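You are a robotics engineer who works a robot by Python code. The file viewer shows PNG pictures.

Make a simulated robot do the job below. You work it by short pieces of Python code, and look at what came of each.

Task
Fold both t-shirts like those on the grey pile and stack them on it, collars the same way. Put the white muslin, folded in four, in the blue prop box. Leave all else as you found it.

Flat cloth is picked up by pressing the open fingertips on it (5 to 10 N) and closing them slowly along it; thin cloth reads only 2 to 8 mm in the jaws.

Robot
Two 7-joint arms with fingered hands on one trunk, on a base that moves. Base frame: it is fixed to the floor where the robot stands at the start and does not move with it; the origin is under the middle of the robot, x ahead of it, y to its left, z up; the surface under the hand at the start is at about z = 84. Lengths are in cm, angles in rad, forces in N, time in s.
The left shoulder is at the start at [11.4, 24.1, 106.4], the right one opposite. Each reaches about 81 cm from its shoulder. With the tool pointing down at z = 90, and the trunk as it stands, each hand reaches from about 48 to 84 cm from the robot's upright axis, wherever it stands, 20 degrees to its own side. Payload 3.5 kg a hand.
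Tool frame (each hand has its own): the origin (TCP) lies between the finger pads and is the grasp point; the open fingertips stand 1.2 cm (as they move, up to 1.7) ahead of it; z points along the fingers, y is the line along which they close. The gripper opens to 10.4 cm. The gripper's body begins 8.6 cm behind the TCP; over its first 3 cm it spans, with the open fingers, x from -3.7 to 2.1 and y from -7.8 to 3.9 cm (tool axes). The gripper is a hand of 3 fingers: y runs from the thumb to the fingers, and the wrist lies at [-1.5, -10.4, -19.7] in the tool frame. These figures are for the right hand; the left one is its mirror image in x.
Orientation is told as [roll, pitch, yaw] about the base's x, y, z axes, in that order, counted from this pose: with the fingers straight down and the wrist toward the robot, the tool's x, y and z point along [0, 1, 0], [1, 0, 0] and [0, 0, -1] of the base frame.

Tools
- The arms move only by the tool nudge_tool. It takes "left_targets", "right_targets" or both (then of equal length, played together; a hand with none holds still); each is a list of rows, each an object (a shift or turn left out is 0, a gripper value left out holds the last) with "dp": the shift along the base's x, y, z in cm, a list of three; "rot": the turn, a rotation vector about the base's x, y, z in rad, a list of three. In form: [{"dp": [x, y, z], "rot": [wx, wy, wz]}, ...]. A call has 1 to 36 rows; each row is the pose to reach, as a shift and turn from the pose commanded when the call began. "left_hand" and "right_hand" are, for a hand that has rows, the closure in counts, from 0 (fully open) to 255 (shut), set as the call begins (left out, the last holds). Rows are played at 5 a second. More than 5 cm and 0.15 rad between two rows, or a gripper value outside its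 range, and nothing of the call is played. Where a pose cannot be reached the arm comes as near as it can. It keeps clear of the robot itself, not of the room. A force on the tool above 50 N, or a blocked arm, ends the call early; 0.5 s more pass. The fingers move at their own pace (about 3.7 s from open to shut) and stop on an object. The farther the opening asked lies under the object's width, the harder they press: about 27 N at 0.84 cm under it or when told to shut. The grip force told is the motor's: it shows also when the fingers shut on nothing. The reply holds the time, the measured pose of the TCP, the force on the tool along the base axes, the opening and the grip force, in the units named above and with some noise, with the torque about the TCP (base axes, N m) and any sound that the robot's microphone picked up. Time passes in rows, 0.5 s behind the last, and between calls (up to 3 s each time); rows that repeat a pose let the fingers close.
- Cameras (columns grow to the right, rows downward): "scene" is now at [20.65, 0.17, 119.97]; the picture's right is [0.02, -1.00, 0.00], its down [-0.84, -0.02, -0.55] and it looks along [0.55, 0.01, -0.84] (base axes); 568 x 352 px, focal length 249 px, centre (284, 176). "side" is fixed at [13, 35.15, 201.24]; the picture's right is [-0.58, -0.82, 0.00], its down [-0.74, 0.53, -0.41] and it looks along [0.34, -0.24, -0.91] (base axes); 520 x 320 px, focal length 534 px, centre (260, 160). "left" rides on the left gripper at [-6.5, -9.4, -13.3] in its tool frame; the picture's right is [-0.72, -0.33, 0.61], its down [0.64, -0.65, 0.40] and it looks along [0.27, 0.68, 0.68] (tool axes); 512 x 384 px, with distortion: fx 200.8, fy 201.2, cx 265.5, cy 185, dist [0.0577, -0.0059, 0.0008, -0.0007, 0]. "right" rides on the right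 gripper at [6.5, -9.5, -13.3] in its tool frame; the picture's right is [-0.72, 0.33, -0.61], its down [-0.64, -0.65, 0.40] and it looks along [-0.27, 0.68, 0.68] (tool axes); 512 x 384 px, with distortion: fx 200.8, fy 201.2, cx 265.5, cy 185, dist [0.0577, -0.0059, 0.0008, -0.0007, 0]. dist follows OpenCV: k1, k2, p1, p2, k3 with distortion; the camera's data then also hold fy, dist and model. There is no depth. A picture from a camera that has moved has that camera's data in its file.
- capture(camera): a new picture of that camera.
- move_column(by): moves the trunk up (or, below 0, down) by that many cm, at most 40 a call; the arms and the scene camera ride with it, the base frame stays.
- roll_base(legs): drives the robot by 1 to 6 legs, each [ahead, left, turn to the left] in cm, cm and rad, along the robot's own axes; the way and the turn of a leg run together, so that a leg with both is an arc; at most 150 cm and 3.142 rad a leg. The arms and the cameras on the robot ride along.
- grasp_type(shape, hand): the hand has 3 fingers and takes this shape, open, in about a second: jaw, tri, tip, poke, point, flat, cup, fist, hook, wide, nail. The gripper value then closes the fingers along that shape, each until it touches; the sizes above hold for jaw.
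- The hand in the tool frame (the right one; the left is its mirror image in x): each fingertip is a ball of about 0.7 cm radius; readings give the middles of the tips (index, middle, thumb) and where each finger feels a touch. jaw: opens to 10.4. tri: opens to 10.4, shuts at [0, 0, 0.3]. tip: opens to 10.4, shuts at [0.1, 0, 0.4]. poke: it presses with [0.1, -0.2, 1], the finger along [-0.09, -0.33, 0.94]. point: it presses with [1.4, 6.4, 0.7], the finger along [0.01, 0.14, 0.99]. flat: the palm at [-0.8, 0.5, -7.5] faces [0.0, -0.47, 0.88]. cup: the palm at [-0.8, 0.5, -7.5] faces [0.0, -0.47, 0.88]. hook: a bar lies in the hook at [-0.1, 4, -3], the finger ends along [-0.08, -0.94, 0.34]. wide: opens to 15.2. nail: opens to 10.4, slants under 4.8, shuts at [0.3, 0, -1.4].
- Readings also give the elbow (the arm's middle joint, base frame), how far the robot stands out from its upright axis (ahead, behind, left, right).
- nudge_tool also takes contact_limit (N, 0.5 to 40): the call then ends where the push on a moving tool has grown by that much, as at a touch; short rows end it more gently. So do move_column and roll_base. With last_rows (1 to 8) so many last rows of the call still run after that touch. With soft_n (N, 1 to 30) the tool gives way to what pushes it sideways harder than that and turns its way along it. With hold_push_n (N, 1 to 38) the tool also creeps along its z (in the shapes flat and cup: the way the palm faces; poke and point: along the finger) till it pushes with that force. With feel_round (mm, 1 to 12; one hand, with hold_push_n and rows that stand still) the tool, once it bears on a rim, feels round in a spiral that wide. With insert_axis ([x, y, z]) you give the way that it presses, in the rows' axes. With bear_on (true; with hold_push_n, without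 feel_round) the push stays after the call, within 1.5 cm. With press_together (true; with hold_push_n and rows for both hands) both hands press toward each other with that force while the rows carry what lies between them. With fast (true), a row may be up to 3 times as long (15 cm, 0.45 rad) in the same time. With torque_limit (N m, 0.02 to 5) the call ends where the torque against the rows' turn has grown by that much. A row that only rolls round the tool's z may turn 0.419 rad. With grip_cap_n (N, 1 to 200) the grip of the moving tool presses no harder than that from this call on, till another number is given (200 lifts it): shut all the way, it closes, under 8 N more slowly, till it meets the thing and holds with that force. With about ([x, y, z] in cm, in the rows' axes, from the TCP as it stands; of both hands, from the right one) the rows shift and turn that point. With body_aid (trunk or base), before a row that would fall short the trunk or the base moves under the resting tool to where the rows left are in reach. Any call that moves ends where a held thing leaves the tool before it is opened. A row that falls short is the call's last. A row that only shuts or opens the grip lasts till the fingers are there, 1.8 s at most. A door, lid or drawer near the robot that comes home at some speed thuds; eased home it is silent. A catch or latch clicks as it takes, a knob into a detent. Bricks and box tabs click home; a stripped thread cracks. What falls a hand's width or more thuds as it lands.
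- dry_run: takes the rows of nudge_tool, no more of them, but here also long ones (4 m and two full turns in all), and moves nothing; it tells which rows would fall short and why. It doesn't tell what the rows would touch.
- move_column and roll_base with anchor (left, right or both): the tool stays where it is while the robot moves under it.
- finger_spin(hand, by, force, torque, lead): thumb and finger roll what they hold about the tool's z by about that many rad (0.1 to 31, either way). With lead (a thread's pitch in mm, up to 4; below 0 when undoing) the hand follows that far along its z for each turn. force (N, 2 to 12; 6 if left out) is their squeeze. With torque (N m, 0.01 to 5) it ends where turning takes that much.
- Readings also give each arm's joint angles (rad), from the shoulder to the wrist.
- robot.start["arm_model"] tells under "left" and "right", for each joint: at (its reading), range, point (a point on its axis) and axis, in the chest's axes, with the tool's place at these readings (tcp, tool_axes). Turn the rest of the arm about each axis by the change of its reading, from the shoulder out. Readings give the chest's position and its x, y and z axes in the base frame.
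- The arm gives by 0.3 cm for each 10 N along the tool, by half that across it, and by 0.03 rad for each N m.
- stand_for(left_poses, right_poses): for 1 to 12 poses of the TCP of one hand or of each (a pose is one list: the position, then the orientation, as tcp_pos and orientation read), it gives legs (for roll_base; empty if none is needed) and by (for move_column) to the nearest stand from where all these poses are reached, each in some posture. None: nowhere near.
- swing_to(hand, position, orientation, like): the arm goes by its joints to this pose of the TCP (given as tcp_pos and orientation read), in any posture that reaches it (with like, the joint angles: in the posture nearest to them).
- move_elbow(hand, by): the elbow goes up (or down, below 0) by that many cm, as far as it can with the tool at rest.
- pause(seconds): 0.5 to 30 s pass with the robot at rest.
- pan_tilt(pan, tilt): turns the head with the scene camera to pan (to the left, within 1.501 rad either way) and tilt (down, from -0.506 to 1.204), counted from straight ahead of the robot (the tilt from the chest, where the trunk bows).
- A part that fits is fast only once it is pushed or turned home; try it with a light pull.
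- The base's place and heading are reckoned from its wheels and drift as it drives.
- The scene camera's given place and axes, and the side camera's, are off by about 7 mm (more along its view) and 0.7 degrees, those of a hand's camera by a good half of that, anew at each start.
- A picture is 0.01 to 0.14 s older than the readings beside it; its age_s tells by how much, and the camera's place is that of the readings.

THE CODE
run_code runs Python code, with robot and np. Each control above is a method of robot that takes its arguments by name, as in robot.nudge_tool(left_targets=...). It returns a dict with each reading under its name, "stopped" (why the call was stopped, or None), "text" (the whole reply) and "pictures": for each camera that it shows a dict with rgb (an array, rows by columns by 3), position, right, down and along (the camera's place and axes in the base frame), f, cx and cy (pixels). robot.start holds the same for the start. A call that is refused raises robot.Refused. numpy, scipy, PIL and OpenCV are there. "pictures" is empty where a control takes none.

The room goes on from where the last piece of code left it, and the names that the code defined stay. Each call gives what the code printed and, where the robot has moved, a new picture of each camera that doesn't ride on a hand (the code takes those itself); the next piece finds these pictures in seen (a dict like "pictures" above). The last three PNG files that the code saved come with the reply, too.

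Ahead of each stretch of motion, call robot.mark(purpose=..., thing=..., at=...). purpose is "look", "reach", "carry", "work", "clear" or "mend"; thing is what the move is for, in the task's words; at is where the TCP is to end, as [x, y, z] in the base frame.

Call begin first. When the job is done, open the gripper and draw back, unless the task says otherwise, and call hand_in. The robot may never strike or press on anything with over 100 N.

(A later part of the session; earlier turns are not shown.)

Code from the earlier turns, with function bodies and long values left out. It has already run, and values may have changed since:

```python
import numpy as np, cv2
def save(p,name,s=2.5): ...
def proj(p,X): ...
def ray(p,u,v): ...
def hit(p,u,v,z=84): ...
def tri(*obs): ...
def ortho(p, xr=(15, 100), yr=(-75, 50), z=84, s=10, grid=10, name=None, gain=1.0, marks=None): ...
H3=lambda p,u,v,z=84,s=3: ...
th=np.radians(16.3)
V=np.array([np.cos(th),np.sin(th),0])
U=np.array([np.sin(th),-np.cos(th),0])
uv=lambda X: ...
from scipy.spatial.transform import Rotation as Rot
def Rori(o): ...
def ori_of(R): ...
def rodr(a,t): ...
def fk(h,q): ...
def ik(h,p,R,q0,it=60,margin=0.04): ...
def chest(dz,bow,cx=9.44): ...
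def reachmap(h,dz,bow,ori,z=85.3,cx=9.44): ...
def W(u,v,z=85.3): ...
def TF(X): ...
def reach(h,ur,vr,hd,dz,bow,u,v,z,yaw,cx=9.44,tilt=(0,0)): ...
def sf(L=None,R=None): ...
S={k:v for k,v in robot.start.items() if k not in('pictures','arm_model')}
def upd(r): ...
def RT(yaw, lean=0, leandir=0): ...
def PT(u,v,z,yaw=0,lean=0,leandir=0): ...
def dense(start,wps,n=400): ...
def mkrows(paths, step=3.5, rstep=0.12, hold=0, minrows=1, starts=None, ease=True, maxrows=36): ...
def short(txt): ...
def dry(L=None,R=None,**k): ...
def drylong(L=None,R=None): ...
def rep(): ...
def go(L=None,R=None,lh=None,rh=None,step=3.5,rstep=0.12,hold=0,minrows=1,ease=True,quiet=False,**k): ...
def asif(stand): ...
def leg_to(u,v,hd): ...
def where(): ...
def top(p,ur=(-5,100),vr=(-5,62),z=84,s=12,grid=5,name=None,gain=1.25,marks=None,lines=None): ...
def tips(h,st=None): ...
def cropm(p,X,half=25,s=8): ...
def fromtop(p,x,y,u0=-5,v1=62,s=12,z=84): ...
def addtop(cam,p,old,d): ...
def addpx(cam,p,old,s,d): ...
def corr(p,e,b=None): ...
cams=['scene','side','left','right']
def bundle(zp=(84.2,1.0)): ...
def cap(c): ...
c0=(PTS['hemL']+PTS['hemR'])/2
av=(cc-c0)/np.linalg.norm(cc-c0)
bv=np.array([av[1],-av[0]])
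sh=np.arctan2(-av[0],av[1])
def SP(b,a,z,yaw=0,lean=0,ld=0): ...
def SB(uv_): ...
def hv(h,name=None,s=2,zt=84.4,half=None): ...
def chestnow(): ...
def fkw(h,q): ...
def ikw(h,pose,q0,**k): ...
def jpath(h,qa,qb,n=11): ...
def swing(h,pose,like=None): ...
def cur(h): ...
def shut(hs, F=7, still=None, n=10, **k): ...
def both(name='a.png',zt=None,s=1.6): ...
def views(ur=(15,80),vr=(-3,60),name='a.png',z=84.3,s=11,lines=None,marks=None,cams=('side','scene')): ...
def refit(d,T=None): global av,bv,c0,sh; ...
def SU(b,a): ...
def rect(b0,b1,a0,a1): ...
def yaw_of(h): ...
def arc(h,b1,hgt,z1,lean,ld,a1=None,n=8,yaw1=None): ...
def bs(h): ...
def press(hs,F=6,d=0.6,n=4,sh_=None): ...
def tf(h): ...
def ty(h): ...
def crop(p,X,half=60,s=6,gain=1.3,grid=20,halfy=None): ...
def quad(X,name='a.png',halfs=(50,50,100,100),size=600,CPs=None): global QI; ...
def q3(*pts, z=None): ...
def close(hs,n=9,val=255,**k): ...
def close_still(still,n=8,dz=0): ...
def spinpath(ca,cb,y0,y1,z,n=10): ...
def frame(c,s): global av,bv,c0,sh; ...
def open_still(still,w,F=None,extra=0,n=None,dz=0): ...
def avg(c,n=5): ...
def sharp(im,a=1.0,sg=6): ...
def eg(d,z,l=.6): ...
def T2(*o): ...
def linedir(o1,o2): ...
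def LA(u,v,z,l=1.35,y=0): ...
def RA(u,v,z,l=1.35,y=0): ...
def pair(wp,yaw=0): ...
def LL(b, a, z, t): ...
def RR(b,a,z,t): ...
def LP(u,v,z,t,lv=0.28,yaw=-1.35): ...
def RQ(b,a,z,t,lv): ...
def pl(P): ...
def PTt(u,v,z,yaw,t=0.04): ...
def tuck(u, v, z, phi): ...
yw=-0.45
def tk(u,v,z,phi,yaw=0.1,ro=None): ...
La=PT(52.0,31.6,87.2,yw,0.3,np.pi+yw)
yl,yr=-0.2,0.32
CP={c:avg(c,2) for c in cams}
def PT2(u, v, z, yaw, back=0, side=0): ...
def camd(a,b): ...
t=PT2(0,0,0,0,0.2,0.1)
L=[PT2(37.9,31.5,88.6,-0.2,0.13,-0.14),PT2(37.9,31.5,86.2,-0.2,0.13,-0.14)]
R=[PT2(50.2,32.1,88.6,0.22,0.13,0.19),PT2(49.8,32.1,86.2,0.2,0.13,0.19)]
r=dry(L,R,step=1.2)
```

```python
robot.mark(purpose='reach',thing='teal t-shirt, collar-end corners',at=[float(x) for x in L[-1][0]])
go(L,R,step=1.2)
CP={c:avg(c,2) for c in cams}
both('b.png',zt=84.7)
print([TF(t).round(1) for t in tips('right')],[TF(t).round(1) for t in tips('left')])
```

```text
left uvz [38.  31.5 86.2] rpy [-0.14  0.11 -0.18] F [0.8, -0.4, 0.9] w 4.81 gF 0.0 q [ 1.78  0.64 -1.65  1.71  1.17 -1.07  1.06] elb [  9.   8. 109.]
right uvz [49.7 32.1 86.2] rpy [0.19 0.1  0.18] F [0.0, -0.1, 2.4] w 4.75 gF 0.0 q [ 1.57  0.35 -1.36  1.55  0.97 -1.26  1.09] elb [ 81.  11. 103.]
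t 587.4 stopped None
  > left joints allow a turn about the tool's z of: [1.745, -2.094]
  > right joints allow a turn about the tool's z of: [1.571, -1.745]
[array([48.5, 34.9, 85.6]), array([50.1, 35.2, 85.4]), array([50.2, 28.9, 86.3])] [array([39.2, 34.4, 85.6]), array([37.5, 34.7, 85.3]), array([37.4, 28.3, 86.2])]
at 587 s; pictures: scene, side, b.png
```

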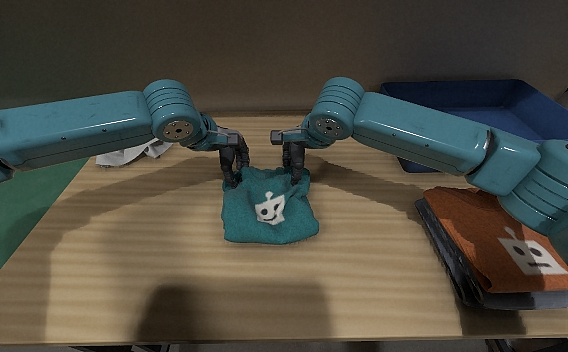

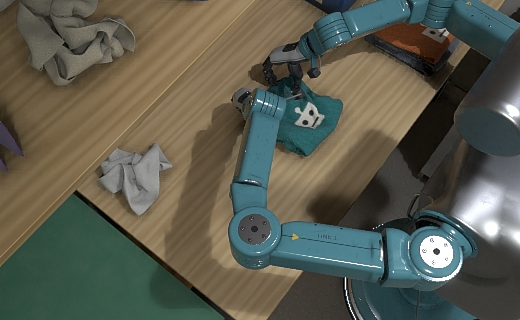

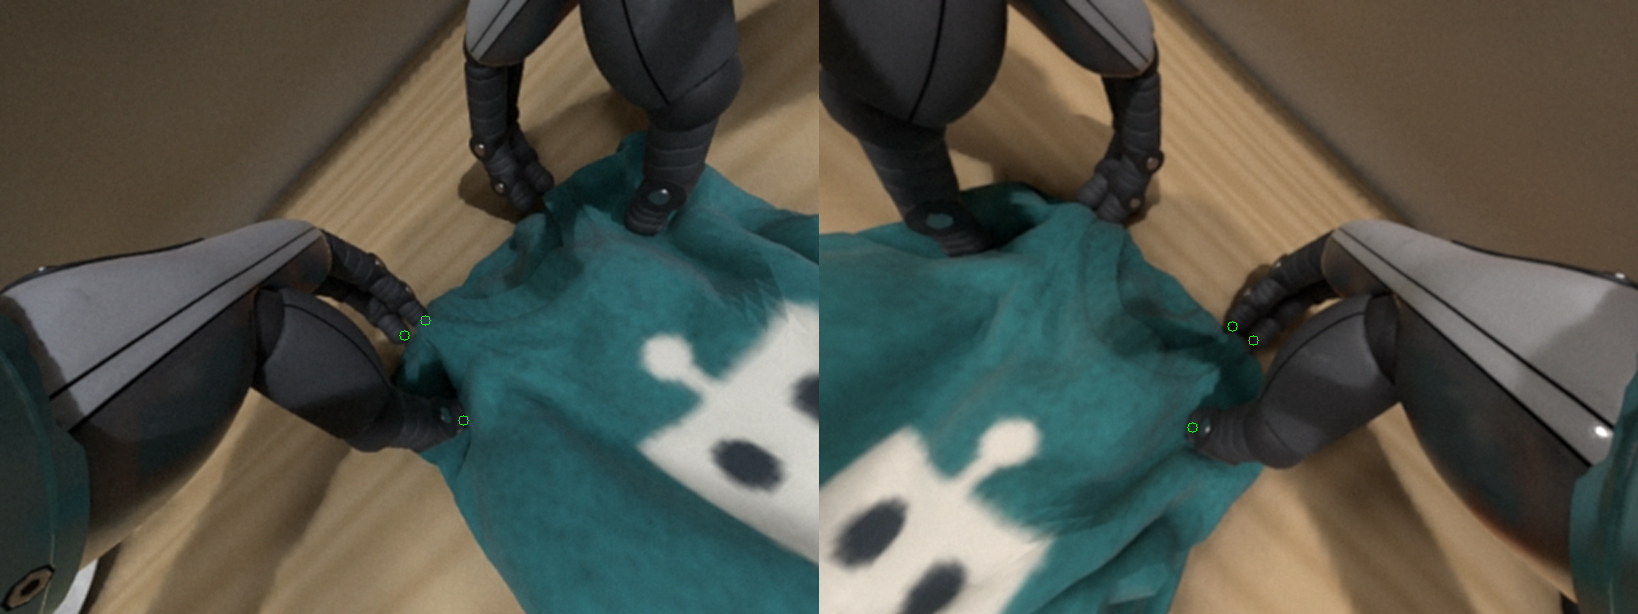

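```python
press(['left','right'],F=7,d=0.7,n=4);rep()
print([TF(t).round(1) for t in tips('right')],[TF(t).round(1) for t in tips('left')])
ok=all(tips(h)[1][2]<85.15 for h in('left','right'))
if ok:
    shut(['left','right'],F=7,still={'left':-1,'right':-1},n=12)
both('b.png',zt=84.7)
```

```text
left uvz [38.  31.6 85.3] rpy [-0.14  0.1  -0.18] F [1.2, 0.5, 6.9] w 4.83 gF 0.1 q [ 1.77  0.64 -1.65  1.71  1.14 -1.05  1.07] elb [  9.   8. 108.]
right uvz [49.7 32.1 85.4] rpy [0.19 0.09 0.18] F [0.1, -1.0, 6.7] w 4.87 gF 0.0 q [ 1.56  0.35 -1.36  1.54  0.96 -1.25  1.09] elb [ 81.  11. 103.]
t 588.9 stopped None
  > left_mean force: [1.41, 0.3, 7.1]
  > left_touch: [-, [1.51, 2.91, 1.06], -]
  > right_mean force: [-0.04, -0.6, 6.15]
  > right_touch: [-, [-1.48, 2.92, 1.11], -]
  > left joints allow a turn about the tool's z of: [1.745, -2.094]
  > right joints allow a turn about the tool's z of: [1.571, -1.571]
[array([48.5, 34.9, 85.1]), array([50.1, 35.2, 84.9]), array([50.2, 28.9, 85.8])] [array([39.3, 34.5, 85. ]), array([37.5, 34.6, 84.8]), array([37.4, 28.3, 85.6])]
left uvz [37.6 29.3 85.2] rpy [-0.14  0.11 -0.18] F [1.1, 0.2, 6.0] w 0.11 gF 26.7 q [ 1.76  0.69 -1.65  1.81  1.11 -1.08  1.12] elb [  8.   7. 108.]
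right uvz [50.  29.8 85.5] rpy [0.19 0.1  0.18] F [-1.2, 0.0, 7.9] w 0.27 gF 27.1 q [ 1.54  0.39 -1.36  1.66  0.94 -1.29  1.15] elb [ 82.  11. 103.]
t 591.8 stopped None
  > left_mean force: [1.72, -0.1, 6.15]
  > right_mean force: [0.65, 0.81, 7.41]
  > left joints allow a turn about the tool's z of: [2.094, -2.269]
  > right joints allow a turn about the tool's z of: [1.745, -1.92]
at 592 s; pictures: scene, side, b.png
```

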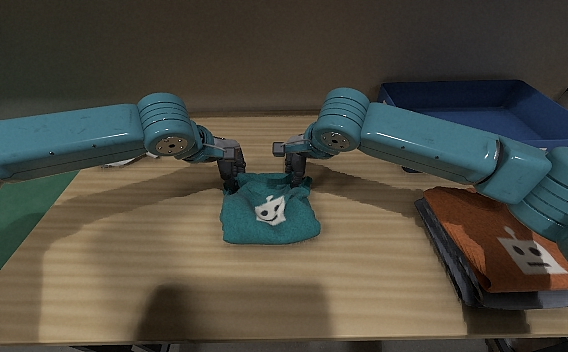

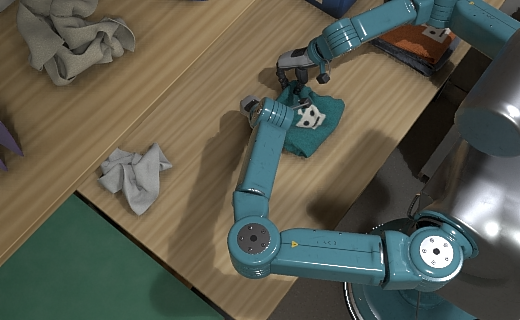

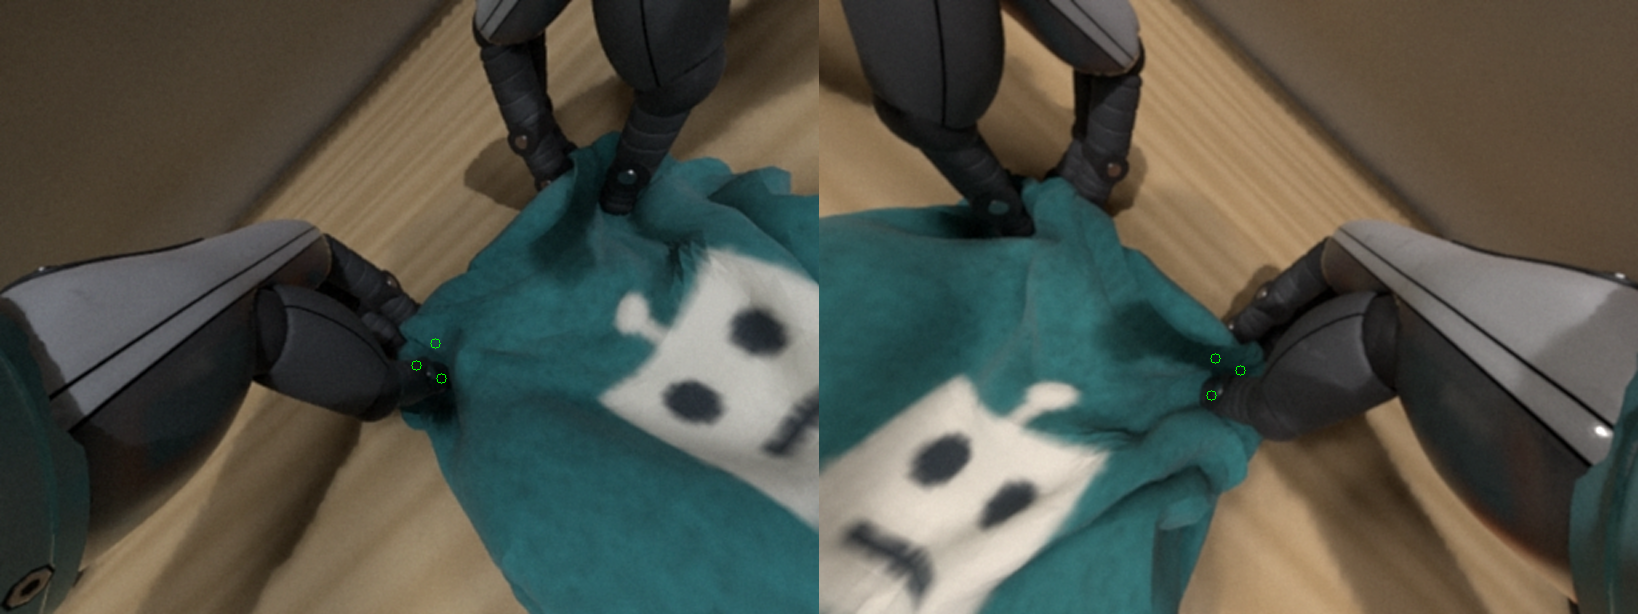

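```python
L=[PT2(37.5,29.0,88,-0.2,0.1,-0.14),PT2(37.5,27.0,92.5,-0.2,0.0,-0.14)]
R=[PT2(50.1,29.5,88.2,0.2,0.1,0.19),PT2(50.4,27.6,92.5,0.24,0.0,0.17)]
print([camd(a,b) for a,b in zip(L,R)])
robot.mark(purpose='carry',thing='teal t-shirt',at=[float(x) for x in W(78,18.5,93)])
go(L,R,step=1.4)
CP={c:avg(c,2) for c in cams}
quad(W(44,27,88),'a.png',halfs=(65,65,190,190),size=650)
```

```text
[np.float64(8.123237467668432), np.float64(8.556516963106112)]
left uvz [37.5 27.  92.4] rpy [-0.14 -0.02 -0.2 ] F [1.5, -1.8, -0.5] w 0.0 gF 19.2 q [ 1.85  0.78 -1.57  2.04  1.07 -1.17  1.21] elb [  6.   6. 111.]
right uvz [50.5 27.6 92.4] rpy [ 0.16 -0.04  0.23] F [-0.7, 1.9, -0.3] w 0.0 gF 27.0 q [ 1.62  0.46 -1.3   1.89  0.9  -1.39  1.2 ] elb [ 84.  10. 105.]
t 593.7 stopped None
  > left joints allow a turn about the tool's z of: [3.491, -2.618]
  > right joints allow a turn about the tool's z of: [2.443, -2.443]
at 594 s; pictures: scene, side, a.png
```

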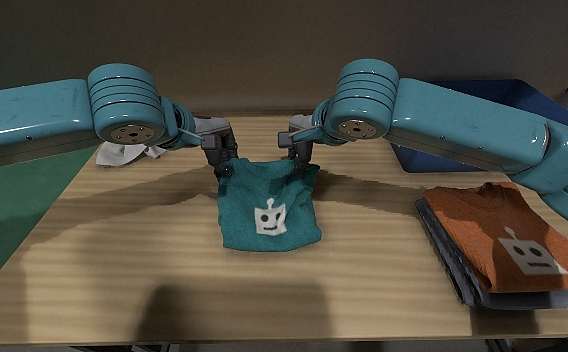

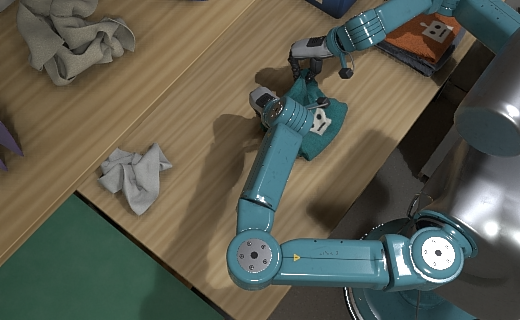

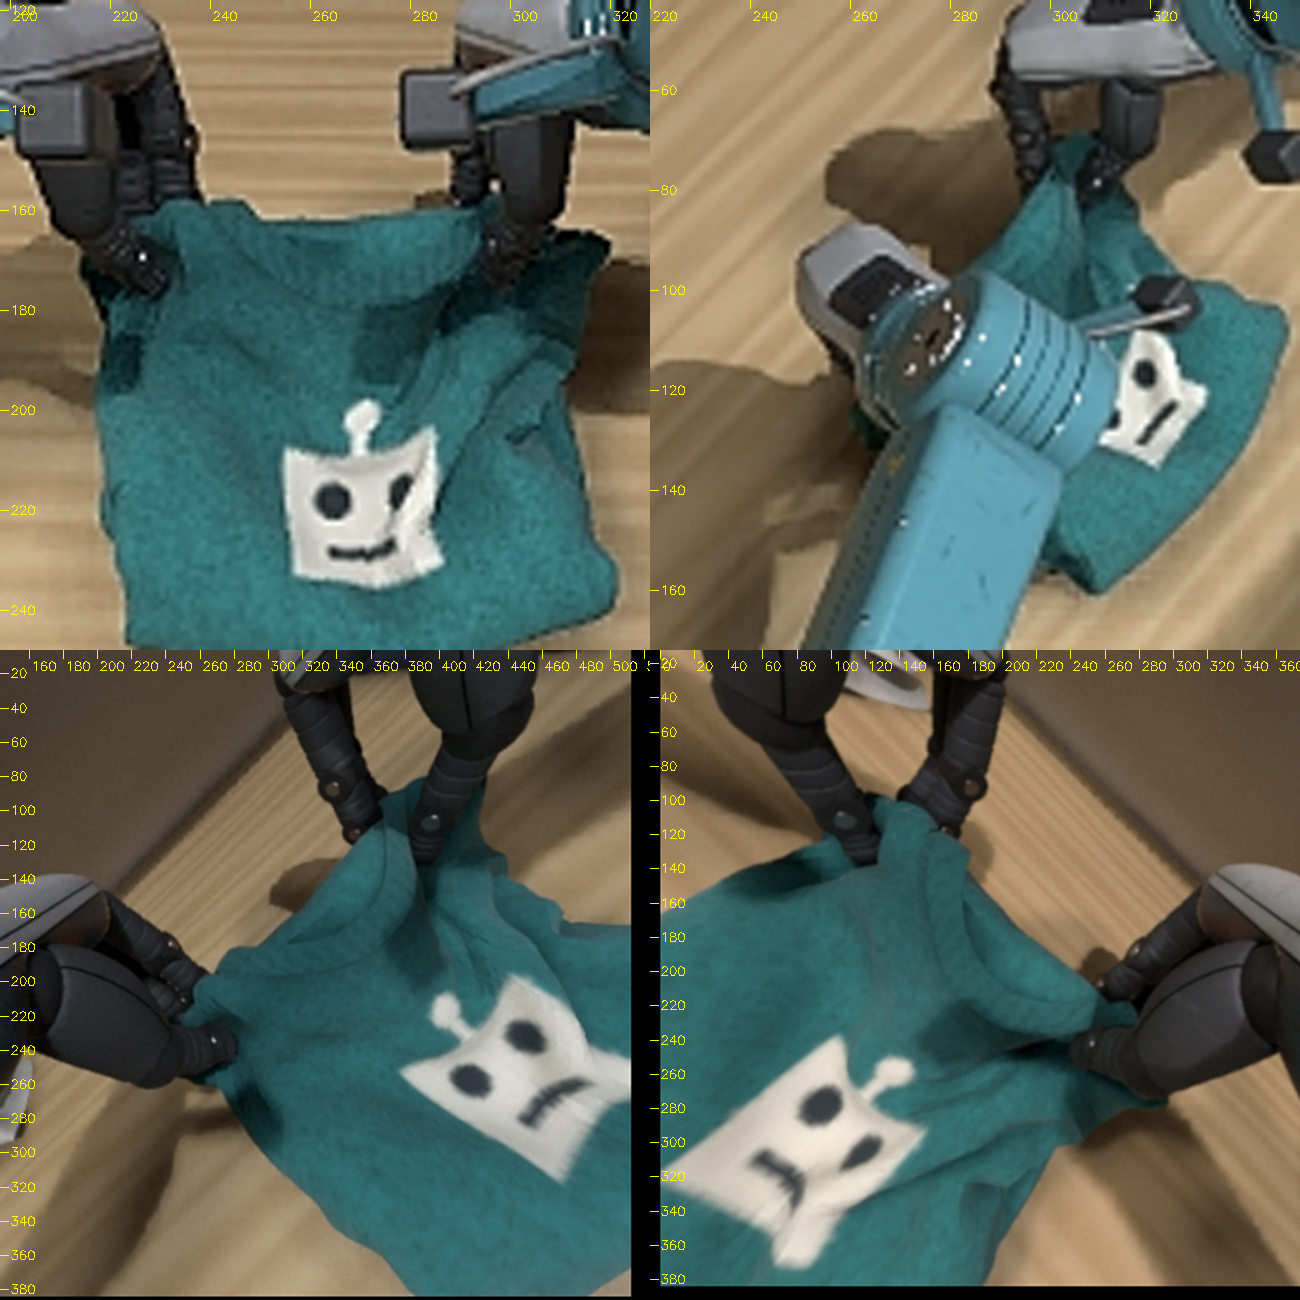

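```python
L=[PT2(37.6,24.5,96,-0.2,-0.05,-0.14),PT2(37.8,21.5,98.5,-0.2,-0.08,-0.14)]
R=[PT2(50.5,25.2,96,0.26,-0.05,0.16),PT2(50.7,22.3,98.5,0.28,-0.08,0.15)]
r=dry(L,R,step=1.8)
if 'every row' in r['text']:
    go(L,R,step=1.8)
    if S['left_grip_force']>10 and S['right_grip_force']>10:
        upd(robot.move_column(by=13));rep()
where()
CP={c:avg(c,2) for c in cams}
both('b.png')
```

```text
6 rows: every row is in reach
left uvz [37.8 21.5 98.4] rpy [-0.12 -0.1  -0.2 ] F [1.8, -1.1, -0.6] w 0.0 gF 12.3 q [ 1.98  0.84 -1.5   2.29  1.11 -1.33  1.36] elb [  4.   4. 114.]
right uvz [50.6 22.3 98.5] rpy [ 0.13 -0.12  0.28] F [-0.4, 1.2, -1.2] w 0.0 gF 27.4 q [ 1.73  0.48 -1.24  2.12  0.96 -1.54  1.31] elb [ 85.  10. 108.]
t 595.4 stopped None
  > left joints allow a turn about the tool's z of: [3.84, -2.443]
  > right joints allow a turn about the tool's z of: [2.618, -3.84]
Traceback (most recent call last):
  File "code203", line 6, in <module>
    if S['left_grip_force']>10 and S['right_grip_force']>10:
       ~^^^^^^^^^^^^^^^^^^^
KeyError: 'left_grip_force'
at 595 s; pictures: scene, side
```

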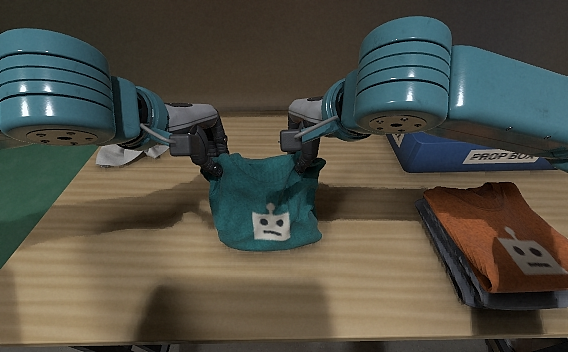

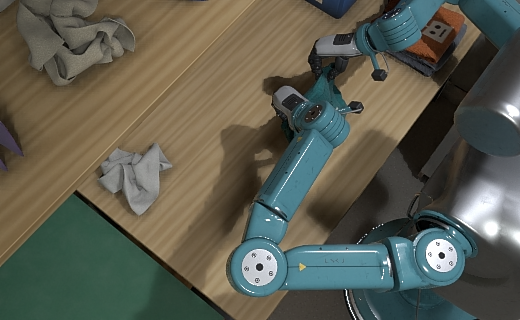

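```python
print([k for k in S.keys() if 'left' in k])
CP={c:avg(c,3) for c in cams}
quad(W(42,21,94),'a.png',halfs=(65,65,190,190),size=650)
```

```text
['left_tcp_pos', 'left_orientation', 'left_force', 'left_wrist_torque', 'left_gripper_width', 'left_gripper_force', 'left_shape', 'left_fingertips', 'left_joint angles', 'left_elbow', 'trunk travel left (down, up)', "left joints allow a turn about the tool's z of", 'left_mean force', 'left_touch', 'left hand out of reach, approached as far as the arm can']
at 595 s; pictures: a.png
```

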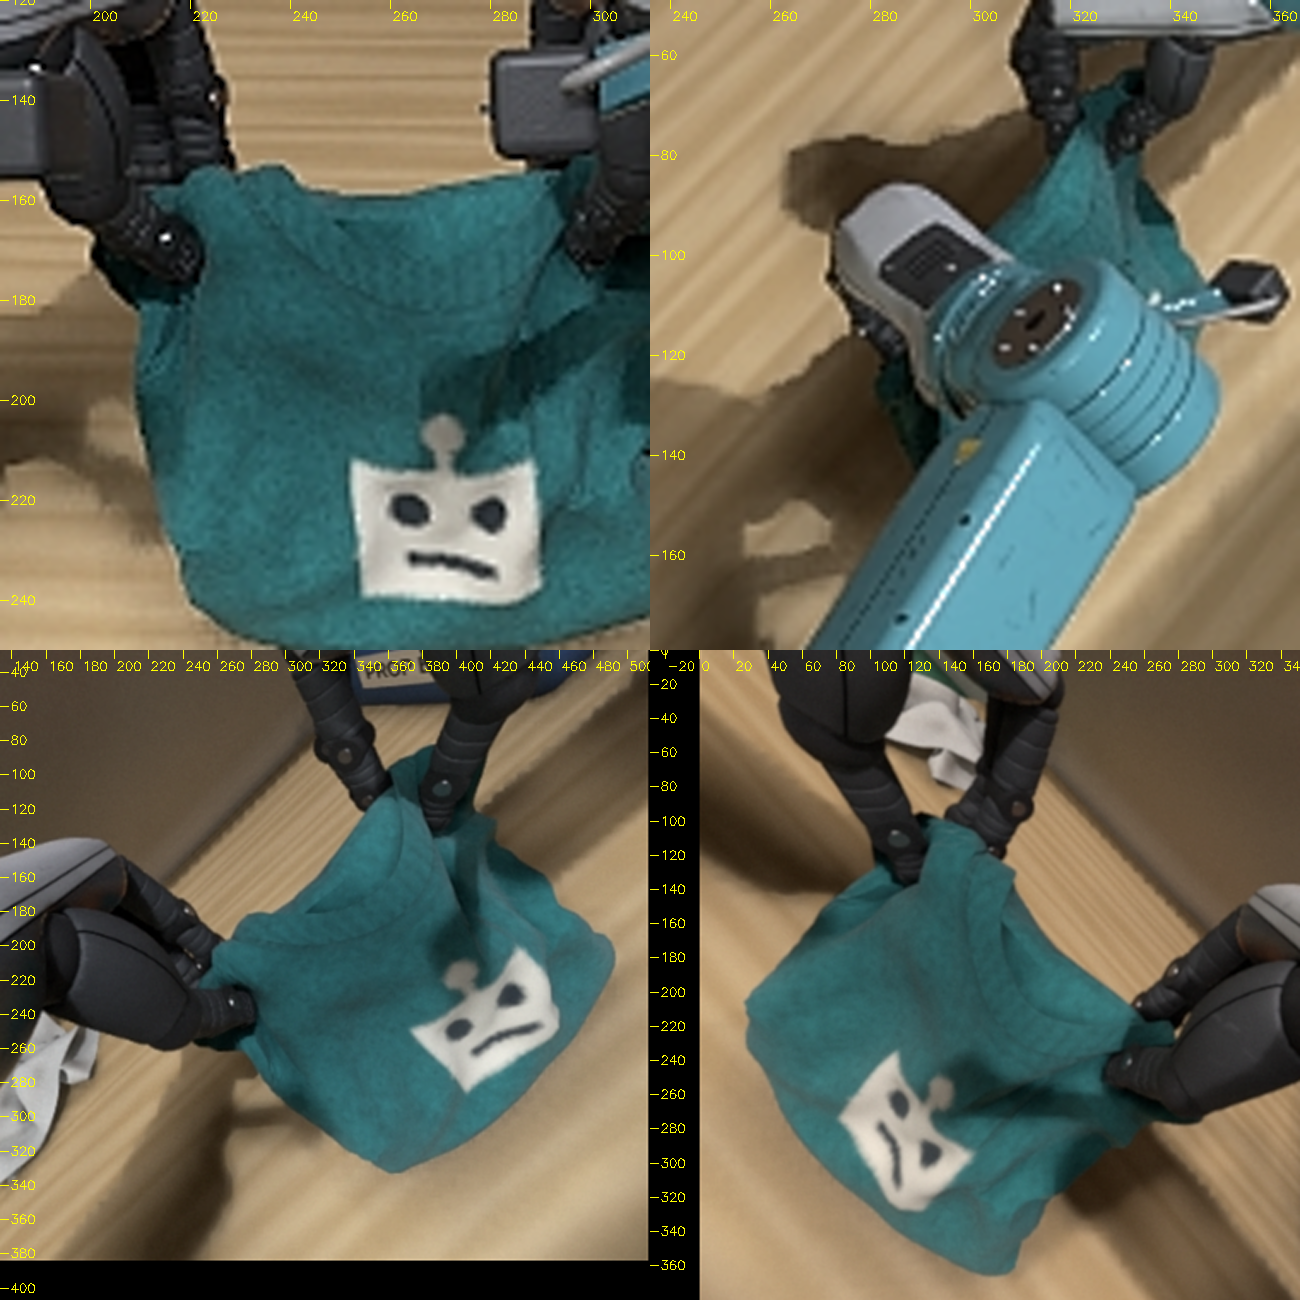

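```python
upd(robot.move_column(by=5));rep()
CP={c:avg(c,3) for c in cams}
quad(W(44,20,95),'a.png',halfs=(80,75,190,190),size=650)
```

```text
left uvz [ 37.8  21.6 103.3] rpy [-0.12 -0.1  -0.2 ] F [1.2, -0.5, -0.7] w 0.0 gF 12.7 q [ 1.47  0.72 -0.99  2.22  0.98 -1.6   1.13] elb [  7.   4. 110.]
right uvz [ 50.6  22.4 103.4] rpy [ 0.12 -0.12  0.28] F [-1.3, 1.0, -0.7] w 0.0 gF 27.4 q [ 1.4   0.35 -0.95  2.06  0.78 -1.73  1.06] elb [ 81.   9. 106.]
t 596.7 stopped None
at 597 s; pictures: scene, side, a.png
```

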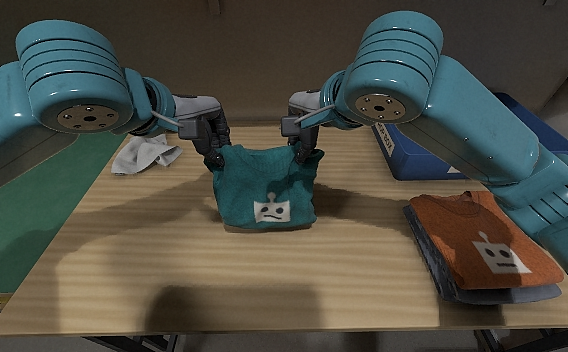

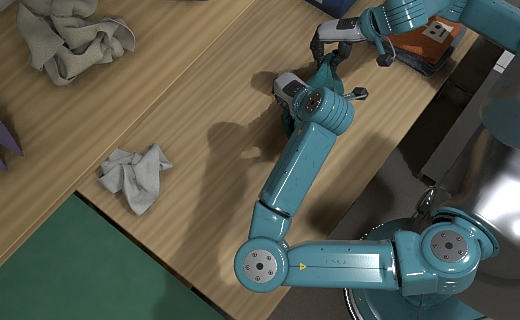

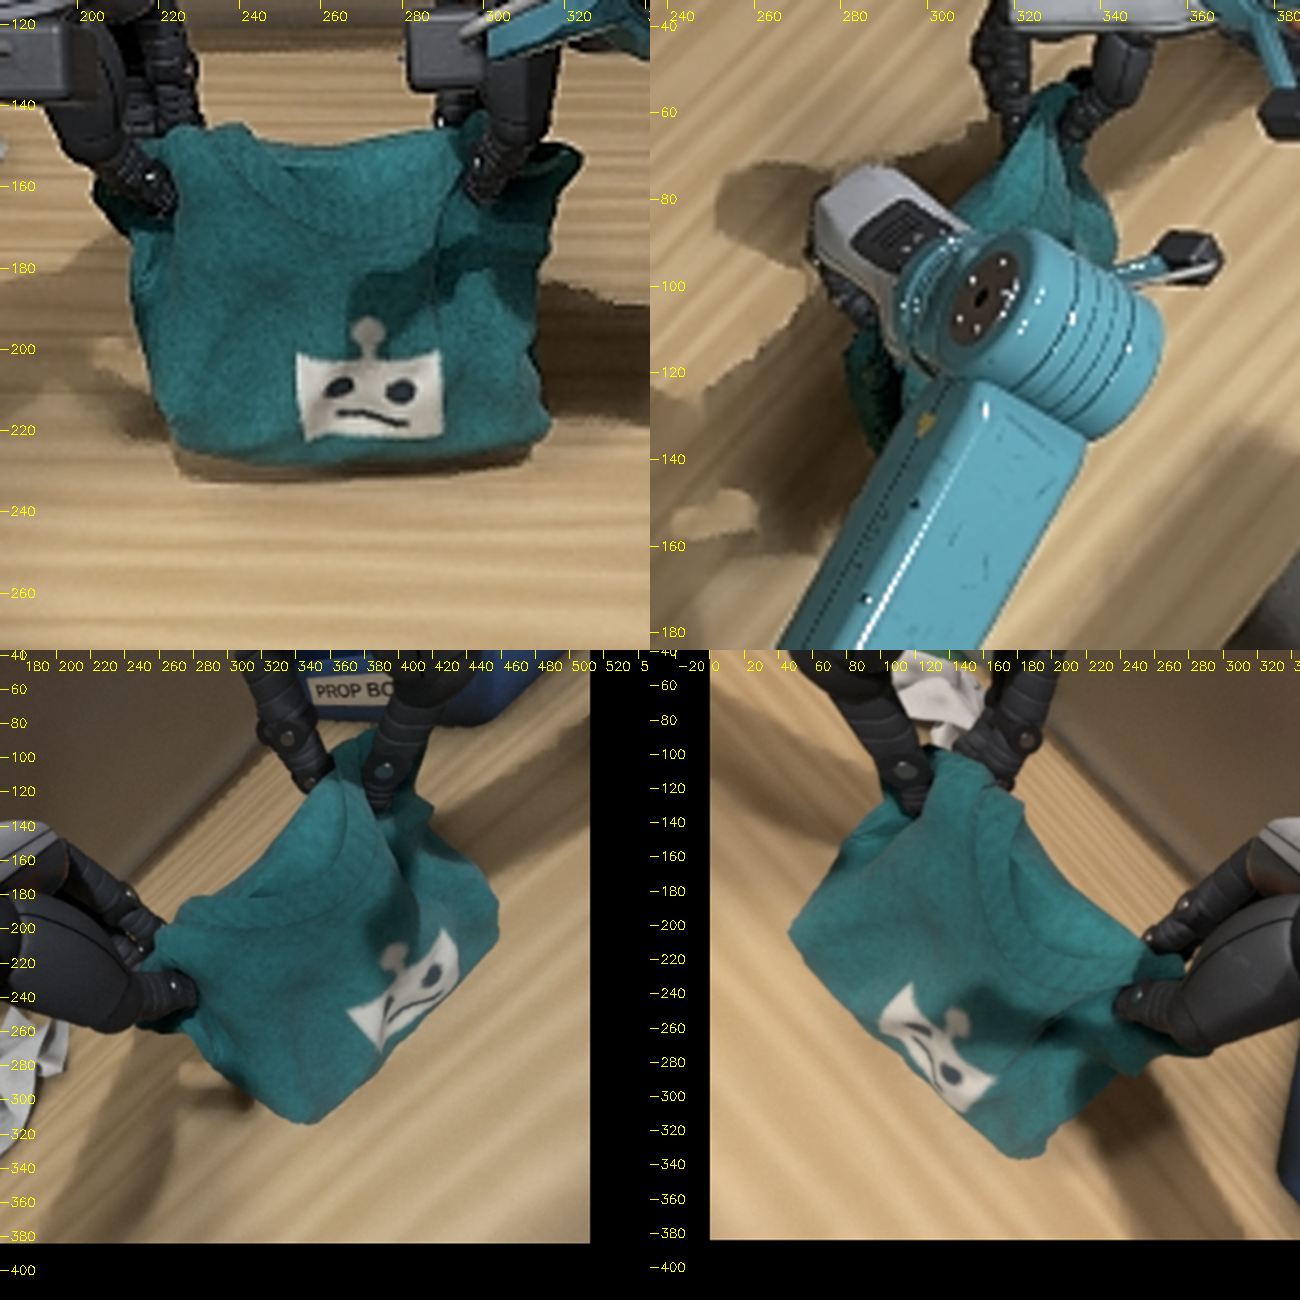

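```python
print('BL',q3((178,440),(305,1120),(790,935)),'BR',q3((550,430),(498,935),(1035,1155)))
upd(robot.move_column(by=8.5));rep();where()
frame((84.5,3.1),0.06)
def PF(b,a,z,yaw,back=0,side=0):
    p=c0+b*bv+a*av;return PT2(p[0],p[1],z,sh+yaw,back,side)
def lay(a,z,back): return PF(-7.3,a,z,-0.26,back,-0.13),PF(5.6,a,z,0.22,back,0.14)
path=[lay(6,112,-0.08),lay(6,107.5,-0.08),lay(10,103,0),lay(14,98,0.1),lay(16.8,93.5,0.13)]
f=asif((62,-38,-0.3))
r=drylong(f([p[0] for p in path]),f([p[1] for p in path]));print(r['text'][:600])
```

```text
BL (array([37.1, 15.8, 93. ]), array([0.47, 0.22, 0.49])) BR (array([54.3, 17.9, 89.1]), array([0.37, 0.62, 0.27]))
left uvz [ 37.8  21.6 111.8] rpy [-0.12 -0.11 -0.2 ] F [1.1, -1.2, -1.0] w 0.0 gF 11.6 q [ 1.22  0.58 -0.78  2.12  0.85 -1.72  0.94] elb [ 10.   3. 114.]
right uvz [ 50.7  22.4 111.9] rpy [ 0.12 -0.12  0.28] F [-1.7, 0.9, 0.2] w 0.0 gF 27.2 q [ 1.19  0.23 -0.77  1.96  0.64 -1.8   0.85] elb [ 78.   5. 111.]
t 598.9 stopped None
robot u,v,hd [ 49.1 -27.5] -0.001 chest [14.44, -27.08, 123.49] [0.9544, 0.2793, -0.1058] out [55.0, 24.0, 46.0, 36.0]
every row is in reach
every row is in reach
left fingertips at the last pose, as now bent (base frame): [[67.7, -8.7, 93.1], [66.5, -7.3, 92.9], [65.7, -9.1, 93.4]]
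right fingertips at the last pose, as now bent (base frame): [[74.1, -18.0, 93.2], [75.2, -18.7, 93.0], [73.3, -19.8, 93.4]]
at 600 s; pictures: scene, side
```

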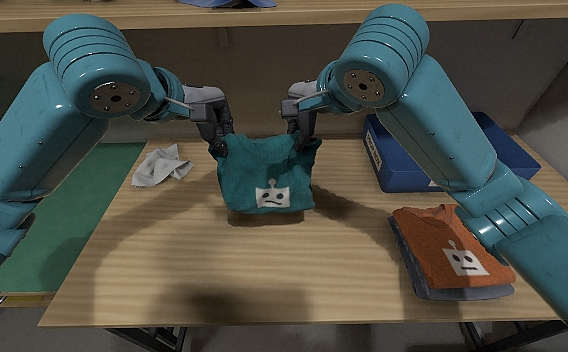

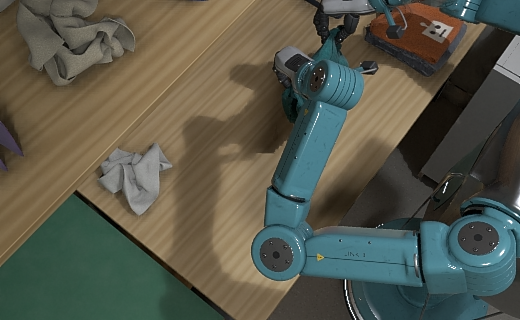

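```python
upd(robot.roll_base(legs=[leg_to(62,-38,-0.3)]));rep();where()
CP={c:avg(c,3) for c in cams}
top(CP['scene'],(60,105),(-5,40),z=90.5,s=18,name='a.png',lines=[rect(-8.8,8.8,0,21.5)])
both('b.png')
```

```text
left uvz [ 66.1  12.1 111.9] rpy [-0.12 -0.1  -0.5 ] F [0.4, -0.3, -1.1] w 0.0 gF 12.1 q [ 1.23  0.58 -0.77  2.12  0.86 -1.72  0.94] elb [ 34.   2. 114.]
right uvz [ 78.6   9.1 112. ] rpy [ 0.12 -0.12 -0.03] F [-1.4, 0.8, -0.6] w 0.0 gF 27.2 q [ 1.2   0.23 -0.77  1.96  0.64 -1.8   0.85] elb [100. -15. 111.]
t 601.5 stopped None
robot u,v,hd [ 62.1 -38.4] -0.303 chest [8.14, -43.76, 123.49] [0.9942, -0.0185, -0.1055] out [55.0, 24.0, 46.0, 36.0]
at 602 s; pictures: scene, side, a.png, b.png
```

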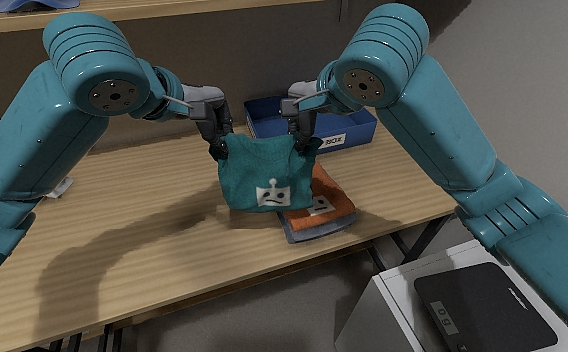

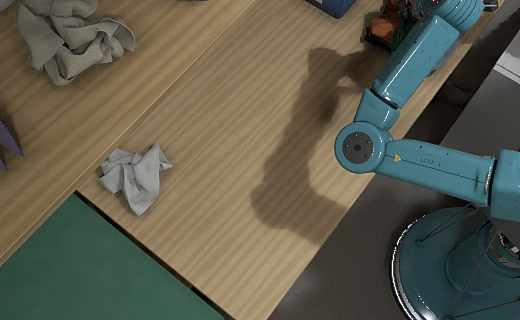

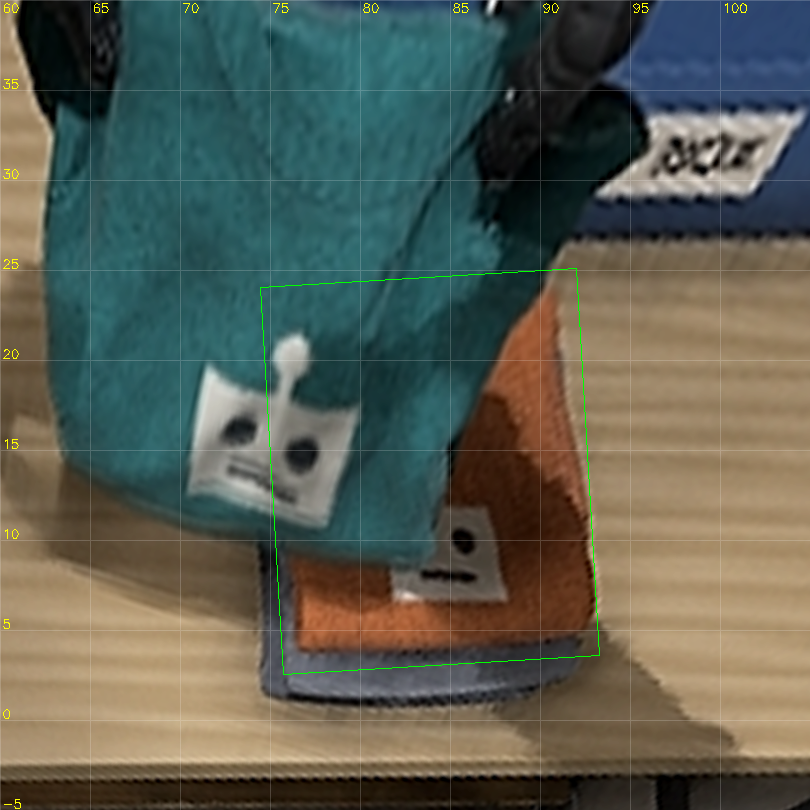

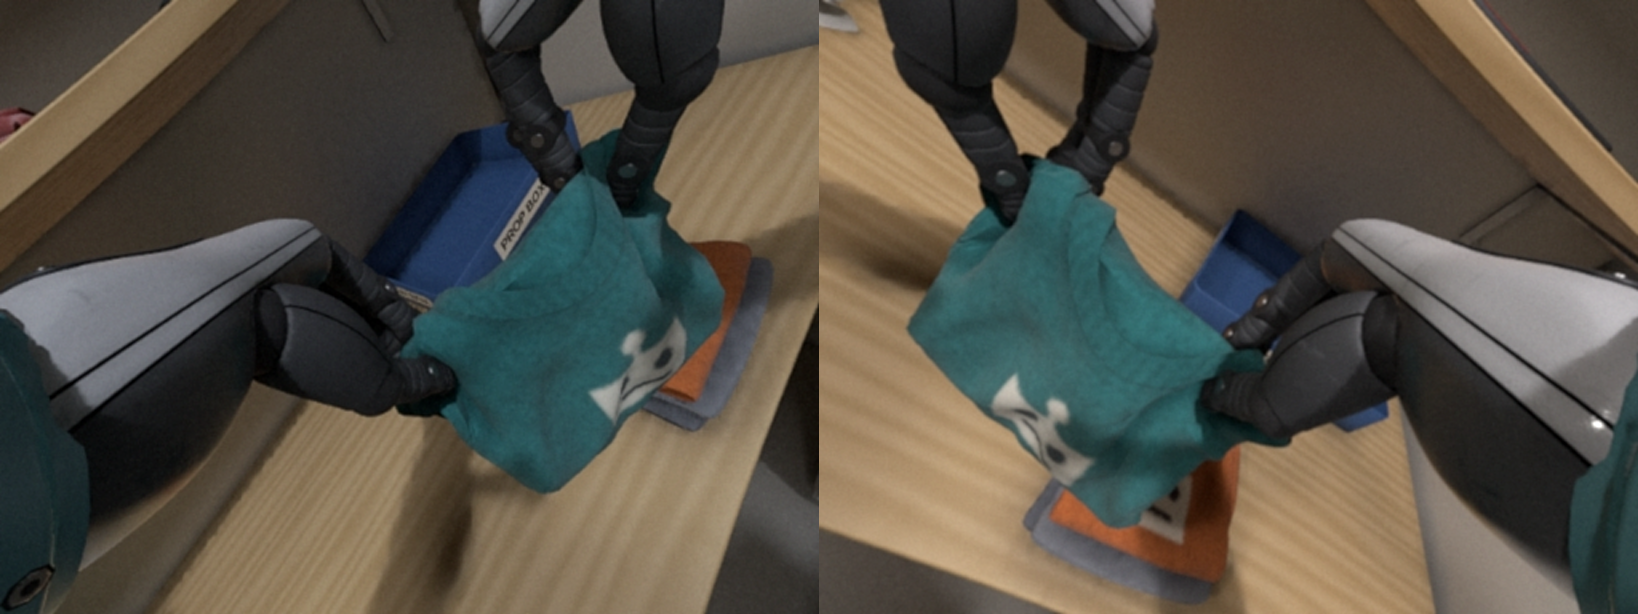

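```python
path=[lay(5.5,111.5,-0.08),lay(4.8,109,-0.08)]
L=[p[0] for p in path];R=[p[1] for p in path]
print([camd(a,b) for a,b in zip(L,R)])
r=dry(L,R,step=2.2,rstep=0.08)
if 'every row' in r['text']:
    go(L,R,step=2.2,rstep=0.08)
CP={c:avg(c,3) for c in cams}
quad(W(84.5,5,95),'a.png',halfs=(70,75,190,190),size=650)
```

```text
[np.float64(8.414565461720995), np.float64(8.414565461721)]
8 rows: every row is in reach
left uvz [ 77.    7.4 109. ] rpy [-0.11 -0.11 -0.2 ] F [0.9, -0.8, 0.4] w 0.0 gF 12.0 q [ 1.54  0.26 -1.3   1.96  0.75 -1.82  1.61] elb [ 45.   4. 120.]
right uvz [ 89.9   8.1 109. ] rpy [ 0.12 -0.12  0.28] F [-1.4, 1.4, 0.2] w 0.0 gF 27.3 q [ 1.04  0.53 -0.55  1.9   1.   -1.55  0.31] elb [107. -22. 109.]
t 604.6 stopped None
  > left joints allow a turn about the tool's z of: [4.014, -1.745]
  > right joints allow a turn about the tool's z of: [2.967, -2.269]
at 605 s; pictures: scene, side, a.png
```

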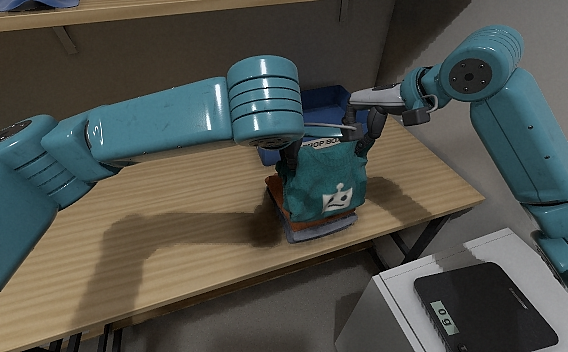

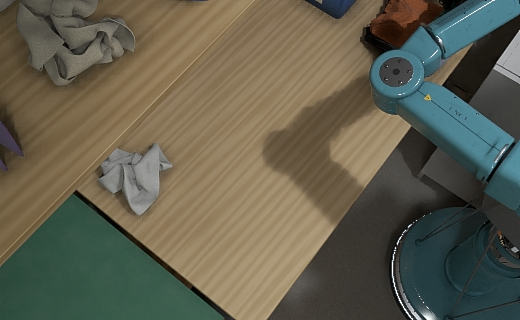

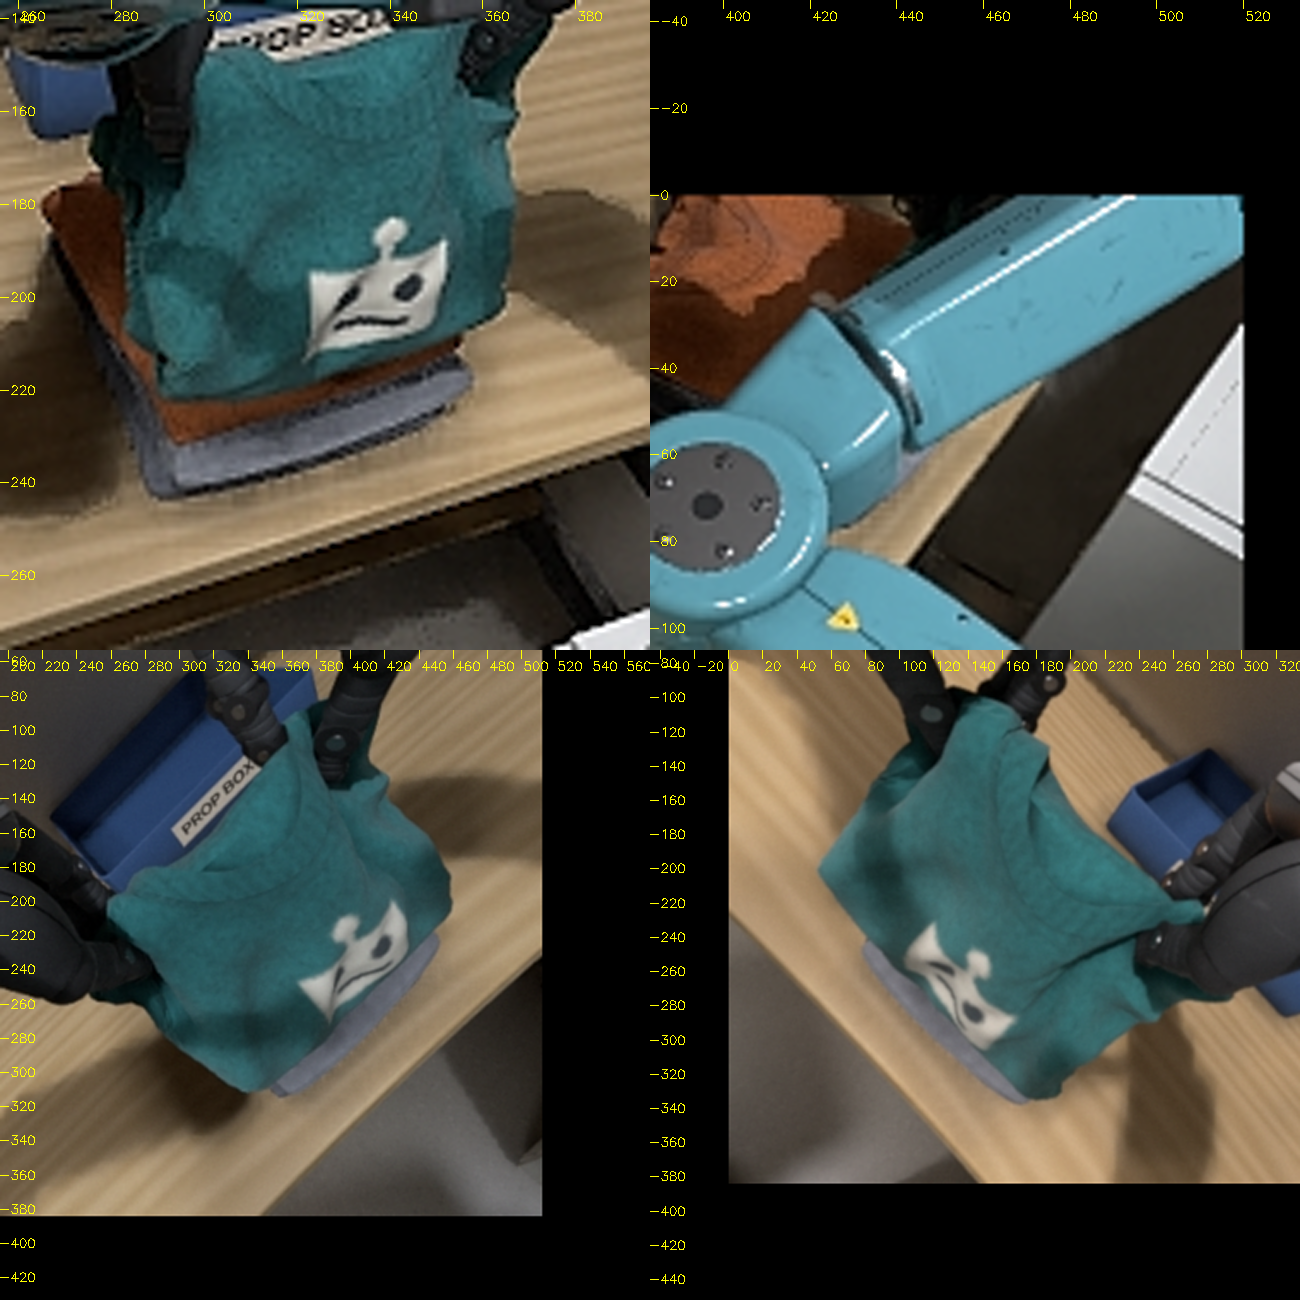

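```python
print('BR',q3((503,312),(448,915),(1055,1095)))
print('BL',q3((165,392),(250,1090)),q3((165,392),(250,1090),(865,940)),q3((135,320),(175,1045),(823,870)))
print('mid',q3((312,350),(333,1020),(905,958)),q3((432,330),(408,958),(1000,1047)))
print('orange FL',q3((180,443),z=89.3),'FR',q3((460,348),z=89.3))
print('grey FL',q3((175,485),(280,1095),(865,950)),'grey FR',q3((472,385),(438,940),(1020,1100)))
```

```text
BR (array([93.5,  4. , 93.6]), array([0.29, 0.82, 0.55]))
BL (array([75.7,  2.8, 96.7]), array([0.09, 0.09])) (array([76.6,  3.7, 93.5]), array([1.12, 1.29, 1.95])) (array([ 75.2,   3.9, 100.7]), array([0.54, 1.96, 2.36]))
mid (array([82.1,  2.1, 98.3]), array([0.11, 0.16, 0.24])) (array([88.8,  3.1, 95.4]), array([0.19, 0.59, 0.45]))
orange FL [77.   4.6 89.3] FR [93.   5.5 89.3]
grey FL (array([76.4,  3.9, 86.7]), array([0.19, 0.53, 0.37])) grey FR (array([93.2,  4.2, 87.8]), array([0.12, 0.1 , 0.18]))
at 605 s; pictures: none, as the robot has not moved
```

```python
path=[lay(5.6,106.3,-0.08),lay(9.3,103.4,-0.04),lay(12.8,99.8,0.02),lay(15.4,96.5,0.08),lay(16.6,94.2,0.1)]
L=[p[0] for p in path];R=[p[1] for p in path]
r=dry(L,R,step=1.5,rstep=0.08)
if 'every row' in r['text']:
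    robot.mark(purpose='carry',thing='teal t-shirt',at=[float(x) for x in L[-1][0]])
    go(L,R,step=1.5,rstep=0.08)
CP={c:avg(c,3) for c in cams}
quad(W(84.5,12,93),'a.png',halfs=(70,75,190,190),size=650)
top(CP['scene'],(65,105),(-5,35),z=92,s=18,name='b.png',lines=[rect(-8.8,8.8,0,21.5)])
```

```text
16 rows: every row is in reach
left uvz [76.3 19.2 94.2] rpy [-0.14  0.07 -0.2 ] F [1.0, -1.9, 0.3] w 0.0 gF 12.4 q [ 1.33  0.3  -1.35  1.41  0.73 -1.3   1.29] elb [ 43.   3. 114.]
right uvz [89.1 20.  94.1] rpy [0.16 0.06 0.28] F [-0.7, 0.2, 1.1] w 0.0 gF 27.5 q [ 1.15  0.19 -0.71  0.99  0.91 -1.22 -0.08] elb [ 99. -15. 110.]
t 608.4 stopped None
  > left joints allow a turn about the tool's z of: [1.745, -1.222]
  > right joints allow a turn about the tool's z of: [1.396, -0.524]
at 608 s; pictures: scene, side, a.png, b.png
```

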